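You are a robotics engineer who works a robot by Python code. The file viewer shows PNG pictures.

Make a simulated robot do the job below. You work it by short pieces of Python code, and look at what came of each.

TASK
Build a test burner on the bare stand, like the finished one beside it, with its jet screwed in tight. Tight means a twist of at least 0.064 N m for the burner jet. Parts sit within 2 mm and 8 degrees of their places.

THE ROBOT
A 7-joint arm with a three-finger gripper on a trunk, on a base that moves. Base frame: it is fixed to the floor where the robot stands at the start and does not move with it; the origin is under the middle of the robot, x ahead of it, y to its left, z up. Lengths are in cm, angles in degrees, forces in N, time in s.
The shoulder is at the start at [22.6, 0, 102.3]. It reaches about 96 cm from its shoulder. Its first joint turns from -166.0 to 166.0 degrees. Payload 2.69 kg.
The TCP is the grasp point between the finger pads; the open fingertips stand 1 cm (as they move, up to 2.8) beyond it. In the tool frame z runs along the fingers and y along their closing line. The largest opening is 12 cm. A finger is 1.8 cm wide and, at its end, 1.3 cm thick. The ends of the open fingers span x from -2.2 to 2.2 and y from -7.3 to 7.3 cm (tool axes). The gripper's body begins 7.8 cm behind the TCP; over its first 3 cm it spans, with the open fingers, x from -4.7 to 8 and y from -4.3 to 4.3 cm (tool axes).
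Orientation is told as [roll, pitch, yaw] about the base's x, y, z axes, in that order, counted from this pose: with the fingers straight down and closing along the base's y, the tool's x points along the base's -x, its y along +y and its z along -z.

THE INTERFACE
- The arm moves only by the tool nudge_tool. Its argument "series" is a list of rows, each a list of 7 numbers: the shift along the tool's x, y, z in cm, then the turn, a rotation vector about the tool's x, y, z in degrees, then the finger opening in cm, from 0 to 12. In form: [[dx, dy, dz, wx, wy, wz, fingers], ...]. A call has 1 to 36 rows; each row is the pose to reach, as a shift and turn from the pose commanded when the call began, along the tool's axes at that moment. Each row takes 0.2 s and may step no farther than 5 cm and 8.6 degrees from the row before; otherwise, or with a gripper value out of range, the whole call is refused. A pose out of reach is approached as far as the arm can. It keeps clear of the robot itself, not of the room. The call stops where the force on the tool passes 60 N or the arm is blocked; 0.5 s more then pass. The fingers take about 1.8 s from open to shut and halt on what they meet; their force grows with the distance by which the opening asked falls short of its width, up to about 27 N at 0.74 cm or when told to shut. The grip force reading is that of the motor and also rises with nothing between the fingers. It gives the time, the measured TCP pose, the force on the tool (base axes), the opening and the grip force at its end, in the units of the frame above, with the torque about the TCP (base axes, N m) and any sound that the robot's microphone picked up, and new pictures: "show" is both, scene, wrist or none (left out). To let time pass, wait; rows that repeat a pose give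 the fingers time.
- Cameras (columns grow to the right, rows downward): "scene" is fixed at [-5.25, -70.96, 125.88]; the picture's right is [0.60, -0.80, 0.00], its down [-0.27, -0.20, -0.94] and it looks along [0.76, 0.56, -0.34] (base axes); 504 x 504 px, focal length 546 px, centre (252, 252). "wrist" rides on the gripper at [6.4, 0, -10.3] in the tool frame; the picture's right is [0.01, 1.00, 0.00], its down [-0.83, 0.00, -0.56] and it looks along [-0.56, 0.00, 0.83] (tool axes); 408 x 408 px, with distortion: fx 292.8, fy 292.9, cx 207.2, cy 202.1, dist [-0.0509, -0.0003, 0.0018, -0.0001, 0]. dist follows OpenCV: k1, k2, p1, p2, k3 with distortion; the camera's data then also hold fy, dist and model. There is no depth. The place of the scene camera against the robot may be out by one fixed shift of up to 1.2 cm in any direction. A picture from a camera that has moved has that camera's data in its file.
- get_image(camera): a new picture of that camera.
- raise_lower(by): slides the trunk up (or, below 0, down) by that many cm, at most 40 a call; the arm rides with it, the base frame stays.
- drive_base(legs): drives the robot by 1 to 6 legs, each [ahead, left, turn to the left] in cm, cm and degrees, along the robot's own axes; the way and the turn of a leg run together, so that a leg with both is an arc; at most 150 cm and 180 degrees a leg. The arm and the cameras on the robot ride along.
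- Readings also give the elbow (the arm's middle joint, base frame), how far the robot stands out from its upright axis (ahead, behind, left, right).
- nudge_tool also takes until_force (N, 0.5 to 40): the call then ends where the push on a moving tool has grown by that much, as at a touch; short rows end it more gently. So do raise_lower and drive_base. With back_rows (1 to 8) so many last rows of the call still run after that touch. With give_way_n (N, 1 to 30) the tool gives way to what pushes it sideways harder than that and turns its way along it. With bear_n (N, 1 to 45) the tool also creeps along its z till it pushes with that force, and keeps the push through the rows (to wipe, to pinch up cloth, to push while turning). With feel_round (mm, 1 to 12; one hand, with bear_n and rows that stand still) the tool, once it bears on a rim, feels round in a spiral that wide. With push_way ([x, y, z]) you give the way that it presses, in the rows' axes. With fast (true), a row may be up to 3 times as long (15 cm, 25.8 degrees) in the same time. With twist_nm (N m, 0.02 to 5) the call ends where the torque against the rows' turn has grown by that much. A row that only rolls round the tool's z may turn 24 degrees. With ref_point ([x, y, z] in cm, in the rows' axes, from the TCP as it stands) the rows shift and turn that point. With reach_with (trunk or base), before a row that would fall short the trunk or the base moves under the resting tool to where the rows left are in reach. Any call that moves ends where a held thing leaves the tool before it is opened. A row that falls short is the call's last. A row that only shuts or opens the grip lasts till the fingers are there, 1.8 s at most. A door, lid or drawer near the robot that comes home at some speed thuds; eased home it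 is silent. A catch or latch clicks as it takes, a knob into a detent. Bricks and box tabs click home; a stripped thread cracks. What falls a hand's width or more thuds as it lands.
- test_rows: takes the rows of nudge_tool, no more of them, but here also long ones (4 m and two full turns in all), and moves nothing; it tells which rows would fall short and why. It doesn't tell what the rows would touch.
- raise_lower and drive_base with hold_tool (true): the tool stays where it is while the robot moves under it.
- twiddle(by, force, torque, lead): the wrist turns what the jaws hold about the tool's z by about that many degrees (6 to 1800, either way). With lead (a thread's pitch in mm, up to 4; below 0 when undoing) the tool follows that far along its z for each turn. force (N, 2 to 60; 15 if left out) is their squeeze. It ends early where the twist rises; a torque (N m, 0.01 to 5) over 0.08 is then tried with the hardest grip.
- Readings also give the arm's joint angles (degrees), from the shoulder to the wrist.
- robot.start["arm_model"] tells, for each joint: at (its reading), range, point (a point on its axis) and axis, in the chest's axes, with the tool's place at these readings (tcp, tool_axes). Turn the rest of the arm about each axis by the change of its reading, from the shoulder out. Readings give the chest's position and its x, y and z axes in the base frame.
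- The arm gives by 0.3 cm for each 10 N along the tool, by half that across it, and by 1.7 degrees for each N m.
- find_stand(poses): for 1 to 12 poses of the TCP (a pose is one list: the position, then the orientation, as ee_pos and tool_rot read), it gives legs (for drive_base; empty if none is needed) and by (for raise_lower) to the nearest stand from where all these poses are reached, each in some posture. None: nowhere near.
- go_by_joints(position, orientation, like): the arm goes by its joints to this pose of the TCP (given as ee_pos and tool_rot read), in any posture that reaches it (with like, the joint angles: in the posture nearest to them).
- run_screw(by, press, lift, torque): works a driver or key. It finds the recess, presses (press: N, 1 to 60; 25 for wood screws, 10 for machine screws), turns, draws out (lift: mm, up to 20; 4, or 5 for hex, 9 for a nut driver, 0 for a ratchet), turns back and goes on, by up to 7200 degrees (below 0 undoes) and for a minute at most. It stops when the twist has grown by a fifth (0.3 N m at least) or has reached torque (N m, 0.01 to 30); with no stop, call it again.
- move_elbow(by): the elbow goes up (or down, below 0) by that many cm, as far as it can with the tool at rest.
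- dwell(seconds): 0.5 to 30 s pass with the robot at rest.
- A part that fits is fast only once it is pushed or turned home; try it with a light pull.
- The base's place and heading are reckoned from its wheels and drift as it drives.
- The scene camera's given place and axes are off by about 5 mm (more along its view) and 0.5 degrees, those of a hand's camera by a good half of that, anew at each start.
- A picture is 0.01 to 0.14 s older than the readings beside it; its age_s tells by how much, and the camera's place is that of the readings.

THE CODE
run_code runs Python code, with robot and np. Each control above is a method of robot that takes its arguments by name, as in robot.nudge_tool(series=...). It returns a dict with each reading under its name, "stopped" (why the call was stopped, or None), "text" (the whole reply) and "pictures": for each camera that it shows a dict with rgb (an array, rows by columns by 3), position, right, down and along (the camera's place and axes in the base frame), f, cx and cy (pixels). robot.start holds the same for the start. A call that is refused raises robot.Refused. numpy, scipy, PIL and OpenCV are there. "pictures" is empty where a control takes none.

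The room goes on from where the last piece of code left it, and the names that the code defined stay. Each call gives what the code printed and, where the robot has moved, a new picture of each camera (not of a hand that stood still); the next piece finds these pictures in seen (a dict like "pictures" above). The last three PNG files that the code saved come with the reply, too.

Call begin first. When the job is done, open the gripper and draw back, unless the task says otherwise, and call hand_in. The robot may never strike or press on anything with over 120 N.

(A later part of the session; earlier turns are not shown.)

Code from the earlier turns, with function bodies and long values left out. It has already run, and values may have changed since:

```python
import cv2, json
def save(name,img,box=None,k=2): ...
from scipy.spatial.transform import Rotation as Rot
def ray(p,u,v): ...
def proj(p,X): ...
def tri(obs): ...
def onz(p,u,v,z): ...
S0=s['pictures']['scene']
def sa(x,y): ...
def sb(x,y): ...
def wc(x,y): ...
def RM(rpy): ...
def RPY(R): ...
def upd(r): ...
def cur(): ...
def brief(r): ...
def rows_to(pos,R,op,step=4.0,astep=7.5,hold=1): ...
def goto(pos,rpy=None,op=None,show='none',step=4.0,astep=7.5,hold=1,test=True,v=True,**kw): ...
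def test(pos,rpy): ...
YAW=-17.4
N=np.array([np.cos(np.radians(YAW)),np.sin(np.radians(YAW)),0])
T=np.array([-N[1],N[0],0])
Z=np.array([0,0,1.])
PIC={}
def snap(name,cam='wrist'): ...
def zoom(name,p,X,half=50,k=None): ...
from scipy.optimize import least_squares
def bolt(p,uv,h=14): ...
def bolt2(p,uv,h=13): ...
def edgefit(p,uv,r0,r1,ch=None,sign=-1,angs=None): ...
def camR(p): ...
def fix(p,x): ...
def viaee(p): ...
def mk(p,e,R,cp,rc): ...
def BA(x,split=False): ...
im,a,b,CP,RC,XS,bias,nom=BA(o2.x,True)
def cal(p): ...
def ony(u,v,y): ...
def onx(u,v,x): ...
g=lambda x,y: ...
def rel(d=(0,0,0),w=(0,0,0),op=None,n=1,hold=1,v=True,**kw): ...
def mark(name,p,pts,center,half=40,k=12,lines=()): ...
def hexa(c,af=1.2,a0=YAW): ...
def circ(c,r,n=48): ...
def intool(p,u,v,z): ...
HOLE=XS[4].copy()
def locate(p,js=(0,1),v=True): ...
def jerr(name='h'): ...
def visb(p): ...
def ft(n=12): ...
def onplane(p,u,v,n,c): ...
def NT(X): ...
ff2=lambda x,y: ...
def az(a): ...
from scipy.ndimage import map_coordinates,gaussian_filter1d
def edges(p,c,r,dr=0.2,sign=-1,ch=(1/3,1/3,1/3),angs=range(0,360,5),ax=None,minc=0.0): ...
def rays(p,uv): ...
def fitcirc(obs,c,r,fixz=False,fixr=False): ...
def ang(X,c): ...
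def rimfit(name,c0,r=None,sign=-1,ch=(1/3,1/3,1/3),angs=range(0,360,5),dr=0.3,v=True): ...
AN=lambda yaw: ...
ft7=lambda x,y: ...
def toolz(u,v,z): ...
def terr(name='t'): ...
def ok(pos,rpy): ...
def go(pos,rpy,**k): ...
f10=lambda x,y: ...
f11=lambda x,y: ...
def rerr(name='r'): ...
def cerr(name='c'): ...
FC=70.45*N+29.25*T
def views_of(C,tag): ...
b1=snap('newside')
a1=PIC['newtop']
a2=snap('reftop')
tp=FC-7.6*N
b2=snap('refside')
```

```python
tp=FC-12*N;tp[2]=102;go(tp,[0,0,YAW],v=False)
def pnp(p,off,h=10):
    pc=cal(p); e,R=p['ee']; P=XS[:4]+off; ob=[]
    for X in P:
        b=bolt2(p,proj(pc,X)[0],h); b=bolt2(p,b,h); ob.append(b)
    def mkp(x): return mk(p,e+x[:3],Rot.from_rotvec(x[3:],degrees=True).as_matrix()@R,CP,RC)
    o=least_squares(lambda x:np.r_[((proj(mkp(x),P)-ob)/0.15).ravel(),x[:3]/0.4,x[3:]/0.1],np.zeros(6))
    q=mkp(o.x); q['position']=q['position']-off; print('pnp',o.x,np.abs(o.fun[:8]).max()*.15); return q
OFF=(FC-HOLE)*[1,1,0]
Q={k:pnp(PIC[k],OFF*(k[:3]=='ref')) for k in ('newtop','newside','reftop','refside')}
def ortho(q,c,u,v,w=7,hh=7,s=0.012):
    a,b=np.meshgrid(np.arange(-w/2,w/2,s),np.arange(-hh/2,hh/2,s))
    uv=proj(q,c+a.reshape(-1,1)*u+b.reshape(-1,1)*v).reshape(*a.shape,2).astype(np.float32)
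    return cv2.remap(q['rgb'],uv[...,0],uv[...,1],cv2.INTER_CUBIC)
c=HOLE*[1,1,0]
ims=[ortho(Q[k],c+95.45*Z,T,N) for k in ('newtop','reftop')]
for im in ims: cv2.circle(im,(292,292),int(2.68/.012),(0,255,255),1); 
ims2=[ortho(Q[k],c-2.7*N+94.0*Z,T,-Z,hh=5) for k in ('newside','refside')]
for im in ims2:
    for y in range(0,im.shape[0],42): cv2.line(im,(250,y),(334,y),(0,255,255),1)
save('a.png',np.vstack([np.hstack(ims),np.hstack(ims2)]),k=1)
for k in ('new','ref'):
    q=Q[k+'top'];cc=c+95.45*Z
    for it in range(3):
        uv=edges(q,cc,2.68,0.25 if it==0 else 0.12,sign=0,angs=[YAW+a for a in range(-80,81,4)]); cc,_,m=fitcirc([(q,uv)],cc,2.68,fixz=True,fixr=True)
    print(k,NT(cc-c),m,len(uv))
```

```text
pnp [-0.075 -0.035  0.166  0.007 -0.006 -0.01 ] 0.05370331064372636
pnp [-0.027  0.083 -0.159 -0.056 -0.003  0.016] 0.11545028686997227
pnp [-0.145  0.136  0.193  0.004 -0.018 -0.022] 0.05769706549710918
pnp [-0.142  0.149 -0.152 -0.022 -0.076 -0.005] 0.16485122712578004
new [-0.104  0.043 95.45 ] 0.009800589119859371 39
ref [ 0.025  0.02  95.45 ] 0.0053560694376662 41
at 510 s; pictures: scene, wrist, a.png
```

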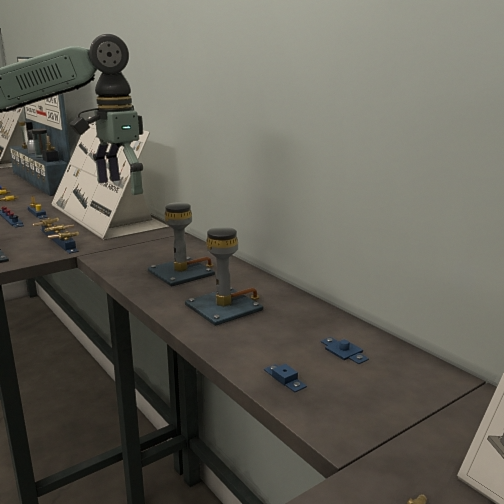

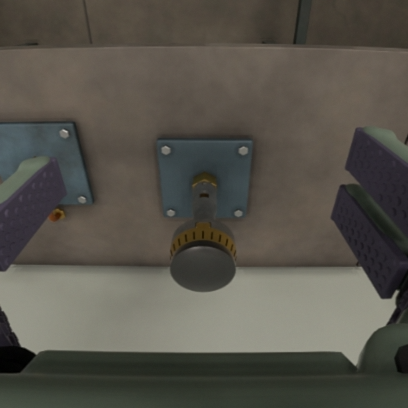

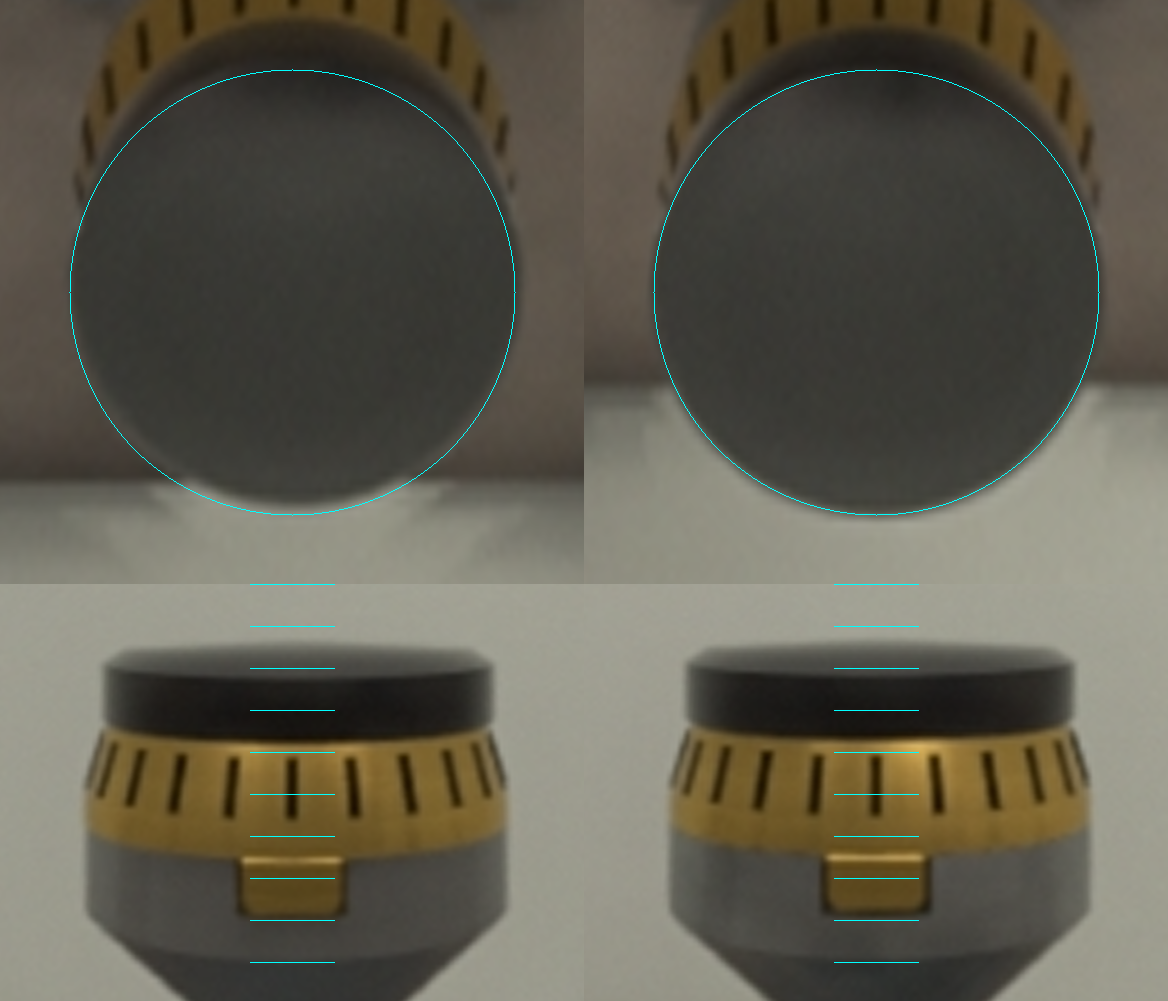

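```python
tp=HOLE-11*N; tp[2]=103; go(tp,[0,0,YAW],v=False)
tp=HOLE-9*T; tp[2]=103; go(tp,[0,0,YAW+90],v=False)
tp=HOLE-8*T; tp[2]=99; go(tp,[0,-12,YAW+90],v=False)
tp[2]=92.5; r=go(tp,[0,-30,YAW+90],hold=3); print(r['elbow'])
p=snap('newright'); q=pnp(p,np.zeros(3))
im=ortho(q,c+88.8*Z,-N,-Z,w=8,hh=16,s=0.015)
def ln(r_,z0,z1):
    for sg in(-1,1):
        x=int(round((4+sg*r_)/.015)); cv2.line(im,(x,int((96.8-z1)/.015)),(x,int((96.8-z0)/.015)),(0,255,255),1)
im0=im.copy()
ln(0,81,96.5)
save('a.png',im,k=1)
gi=im0.astype(float)
for z in (95.3,95.1,94.9,93.5,93.0,92.6,89.5,86.5,85,84,82.3):
    y=int((96.8-z)/.015); row=gi[y-3:y+4].mean(0); d=np.linalg.norm(gaussian_filter1d(row,3,axis=0,order=1),axis=1)
    r0=2.75 if z>94.5 else 2.95 if z>92 else 1.1 if z>88 else 1.4 if z>83 else 1.6
    xs=np.arange(len(d))*.015-4
    L=xs[np.argmax(d*(np.abs(xs+r0)<0.3))];Rr=xs[np.argmax(d*(np.abs(xs-r0)<0.3))];print(z,round(L,3),round(Rr,3),'N offset',round(-(L+Rr)/2,3))
```

```text
{'t': 517.2, 'stopped': None, 'ee_pos': [65.68, -19.36, 92.49], 'tool_rot': [0.3, -30.3, 72.5], 'wrist_force': [0.3, 0.8, 0.3], 'ft_torque': [-0.01, 0.0, 0.0], 'opening': 11.97, 'grip_force': 0.0, 'joint angles': [-14.0, 118.1, 97.0, 100.9, 75.8, 106.3, 25.5]}
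[54.53, 4.15, 118.28]
pnp [ 0.03   0.078  0.071 -0.133 -0.03  -0.029] 0.2852709087369192
95.3 -2.71 2.84 N offset -0.065
95.1 -2.575 2.78 N offset -0.102
94.9 -2.56 2.795 N offset -0.117
93.5 -2.65 2.81 N offset -0.08
93.0 -2.815 3.095 N offset -0.14
92.6 -2.995 3.08 N offset -0.042
89.5 -1.225 1.16 N offset 0.032
86.5 -1.33 1.31 N offset 0.01
85 -1.33 1.25 N offset 0.04
84 -1.27 1.37 N offset -0.05
82.3 -1.615 1.31 N offset 0.153
at 517 s; pictures: scene, wrist, a.png
```

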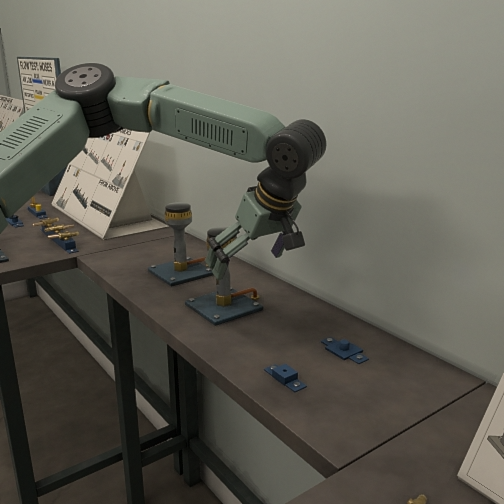

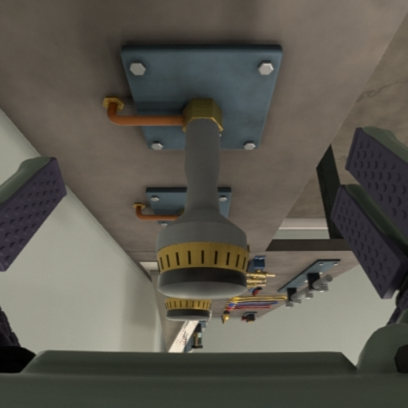

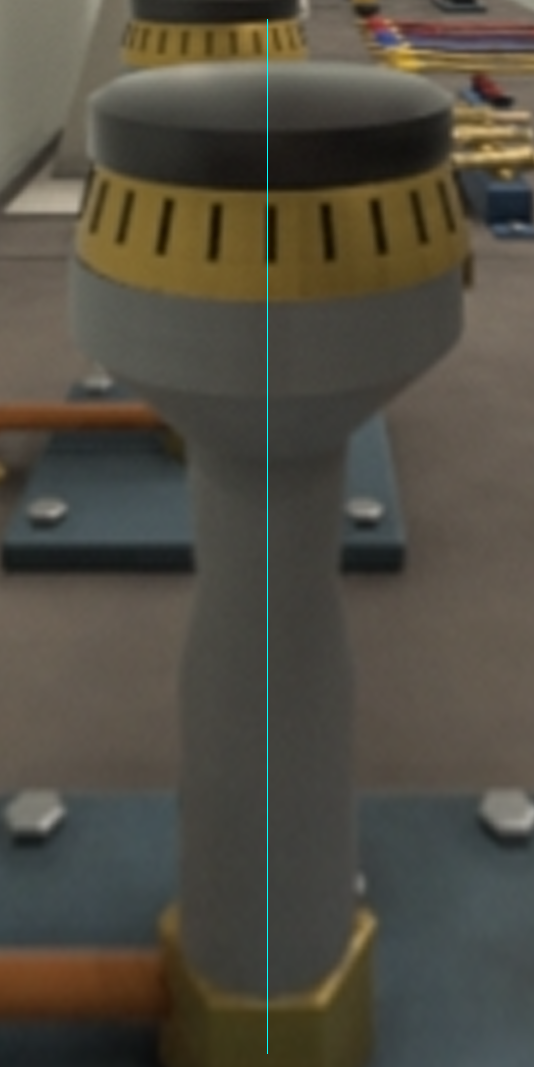

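```python
tp=HOLE-12*T; tp[2]=104; go(tp,[0,0,YAW+90],v=False)
go([56,-12,108],[0,0,0],v=False)
r=go([55,5,111],[0,0,0],op=12,hold=3)
r=upd(robot.dwell(seconds=2)); print(r['text'])
p=snap('end','scene')
save('a.png',np.hstack([S0['rgb'][100:504,0:504],p['rgb'][100:504,0:504]]),k=1.6)
```

```text
{'t': 523.0, 'stopped': None, 'ee_pos': [54.8, 4.7, 111.05], 'tool_rot': [0.0, 0.0, 0.4], 'wrist_force': [0.6, 0.0, 0.1], 'ft_torque': [0.0, 0.0, 0.0], 'opening': 11.97, 'grip_force': 0.1, 'joint angles': [-72.1, 112.4, 49.6, 112.0, 50.6, 114.3, 122.6]}
t: 525.0
ee_pos: [54.79, 4.72, 111.06]
tool_rot: [0.0, 0.0, 0.4]
wrist_force: [-0.3, 0.0, -0.2]
mean force: [0.08, 0.07, 0.04]
ft_torque: [-0.02, 0.02, -0.02]
opening: 11.97
grip_force: 0.1
joint angles: [-72.1, 112.4, 49.6, 112.0, 50.6, 114.3, 122.6]
elbow: [34.99, 29.99, 117.59]
trunk travel left (down, up): [-59.5, 1.8]
robot x, y, heading: [-0.07, 0.45, -0.1]
stands out: [59.8, 30.6, 37.0, 30.6]
chest position: [12.61, 0.09, 101.77]
chest axes: [[1.0, 0.0, 0.0], [0.0, 1.0, 0.0], [0.0, 0.0, 1.0]]
at 525 s; pictures: scene, wrist, a.png
```

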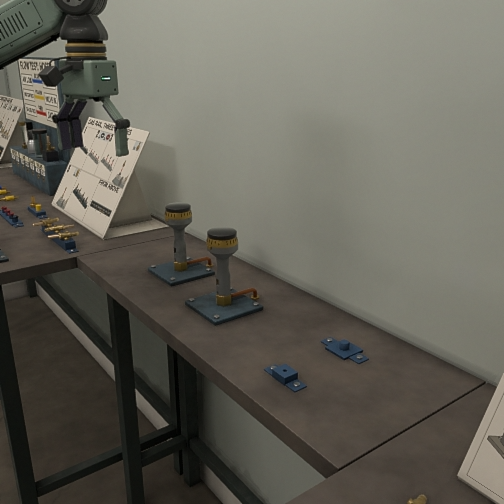

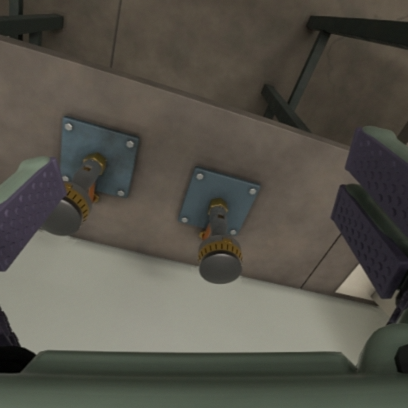

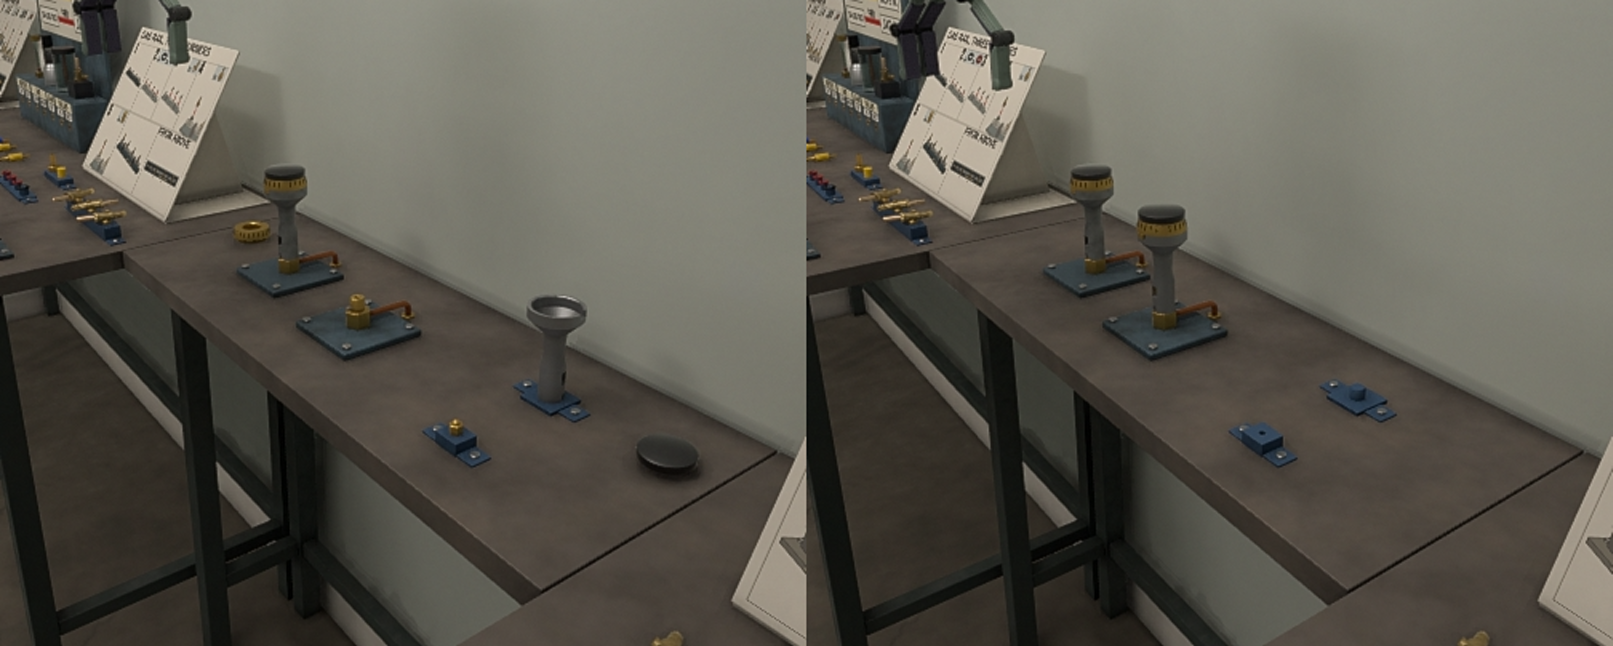

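Request:
hand_in()

```text
Handed in.
```

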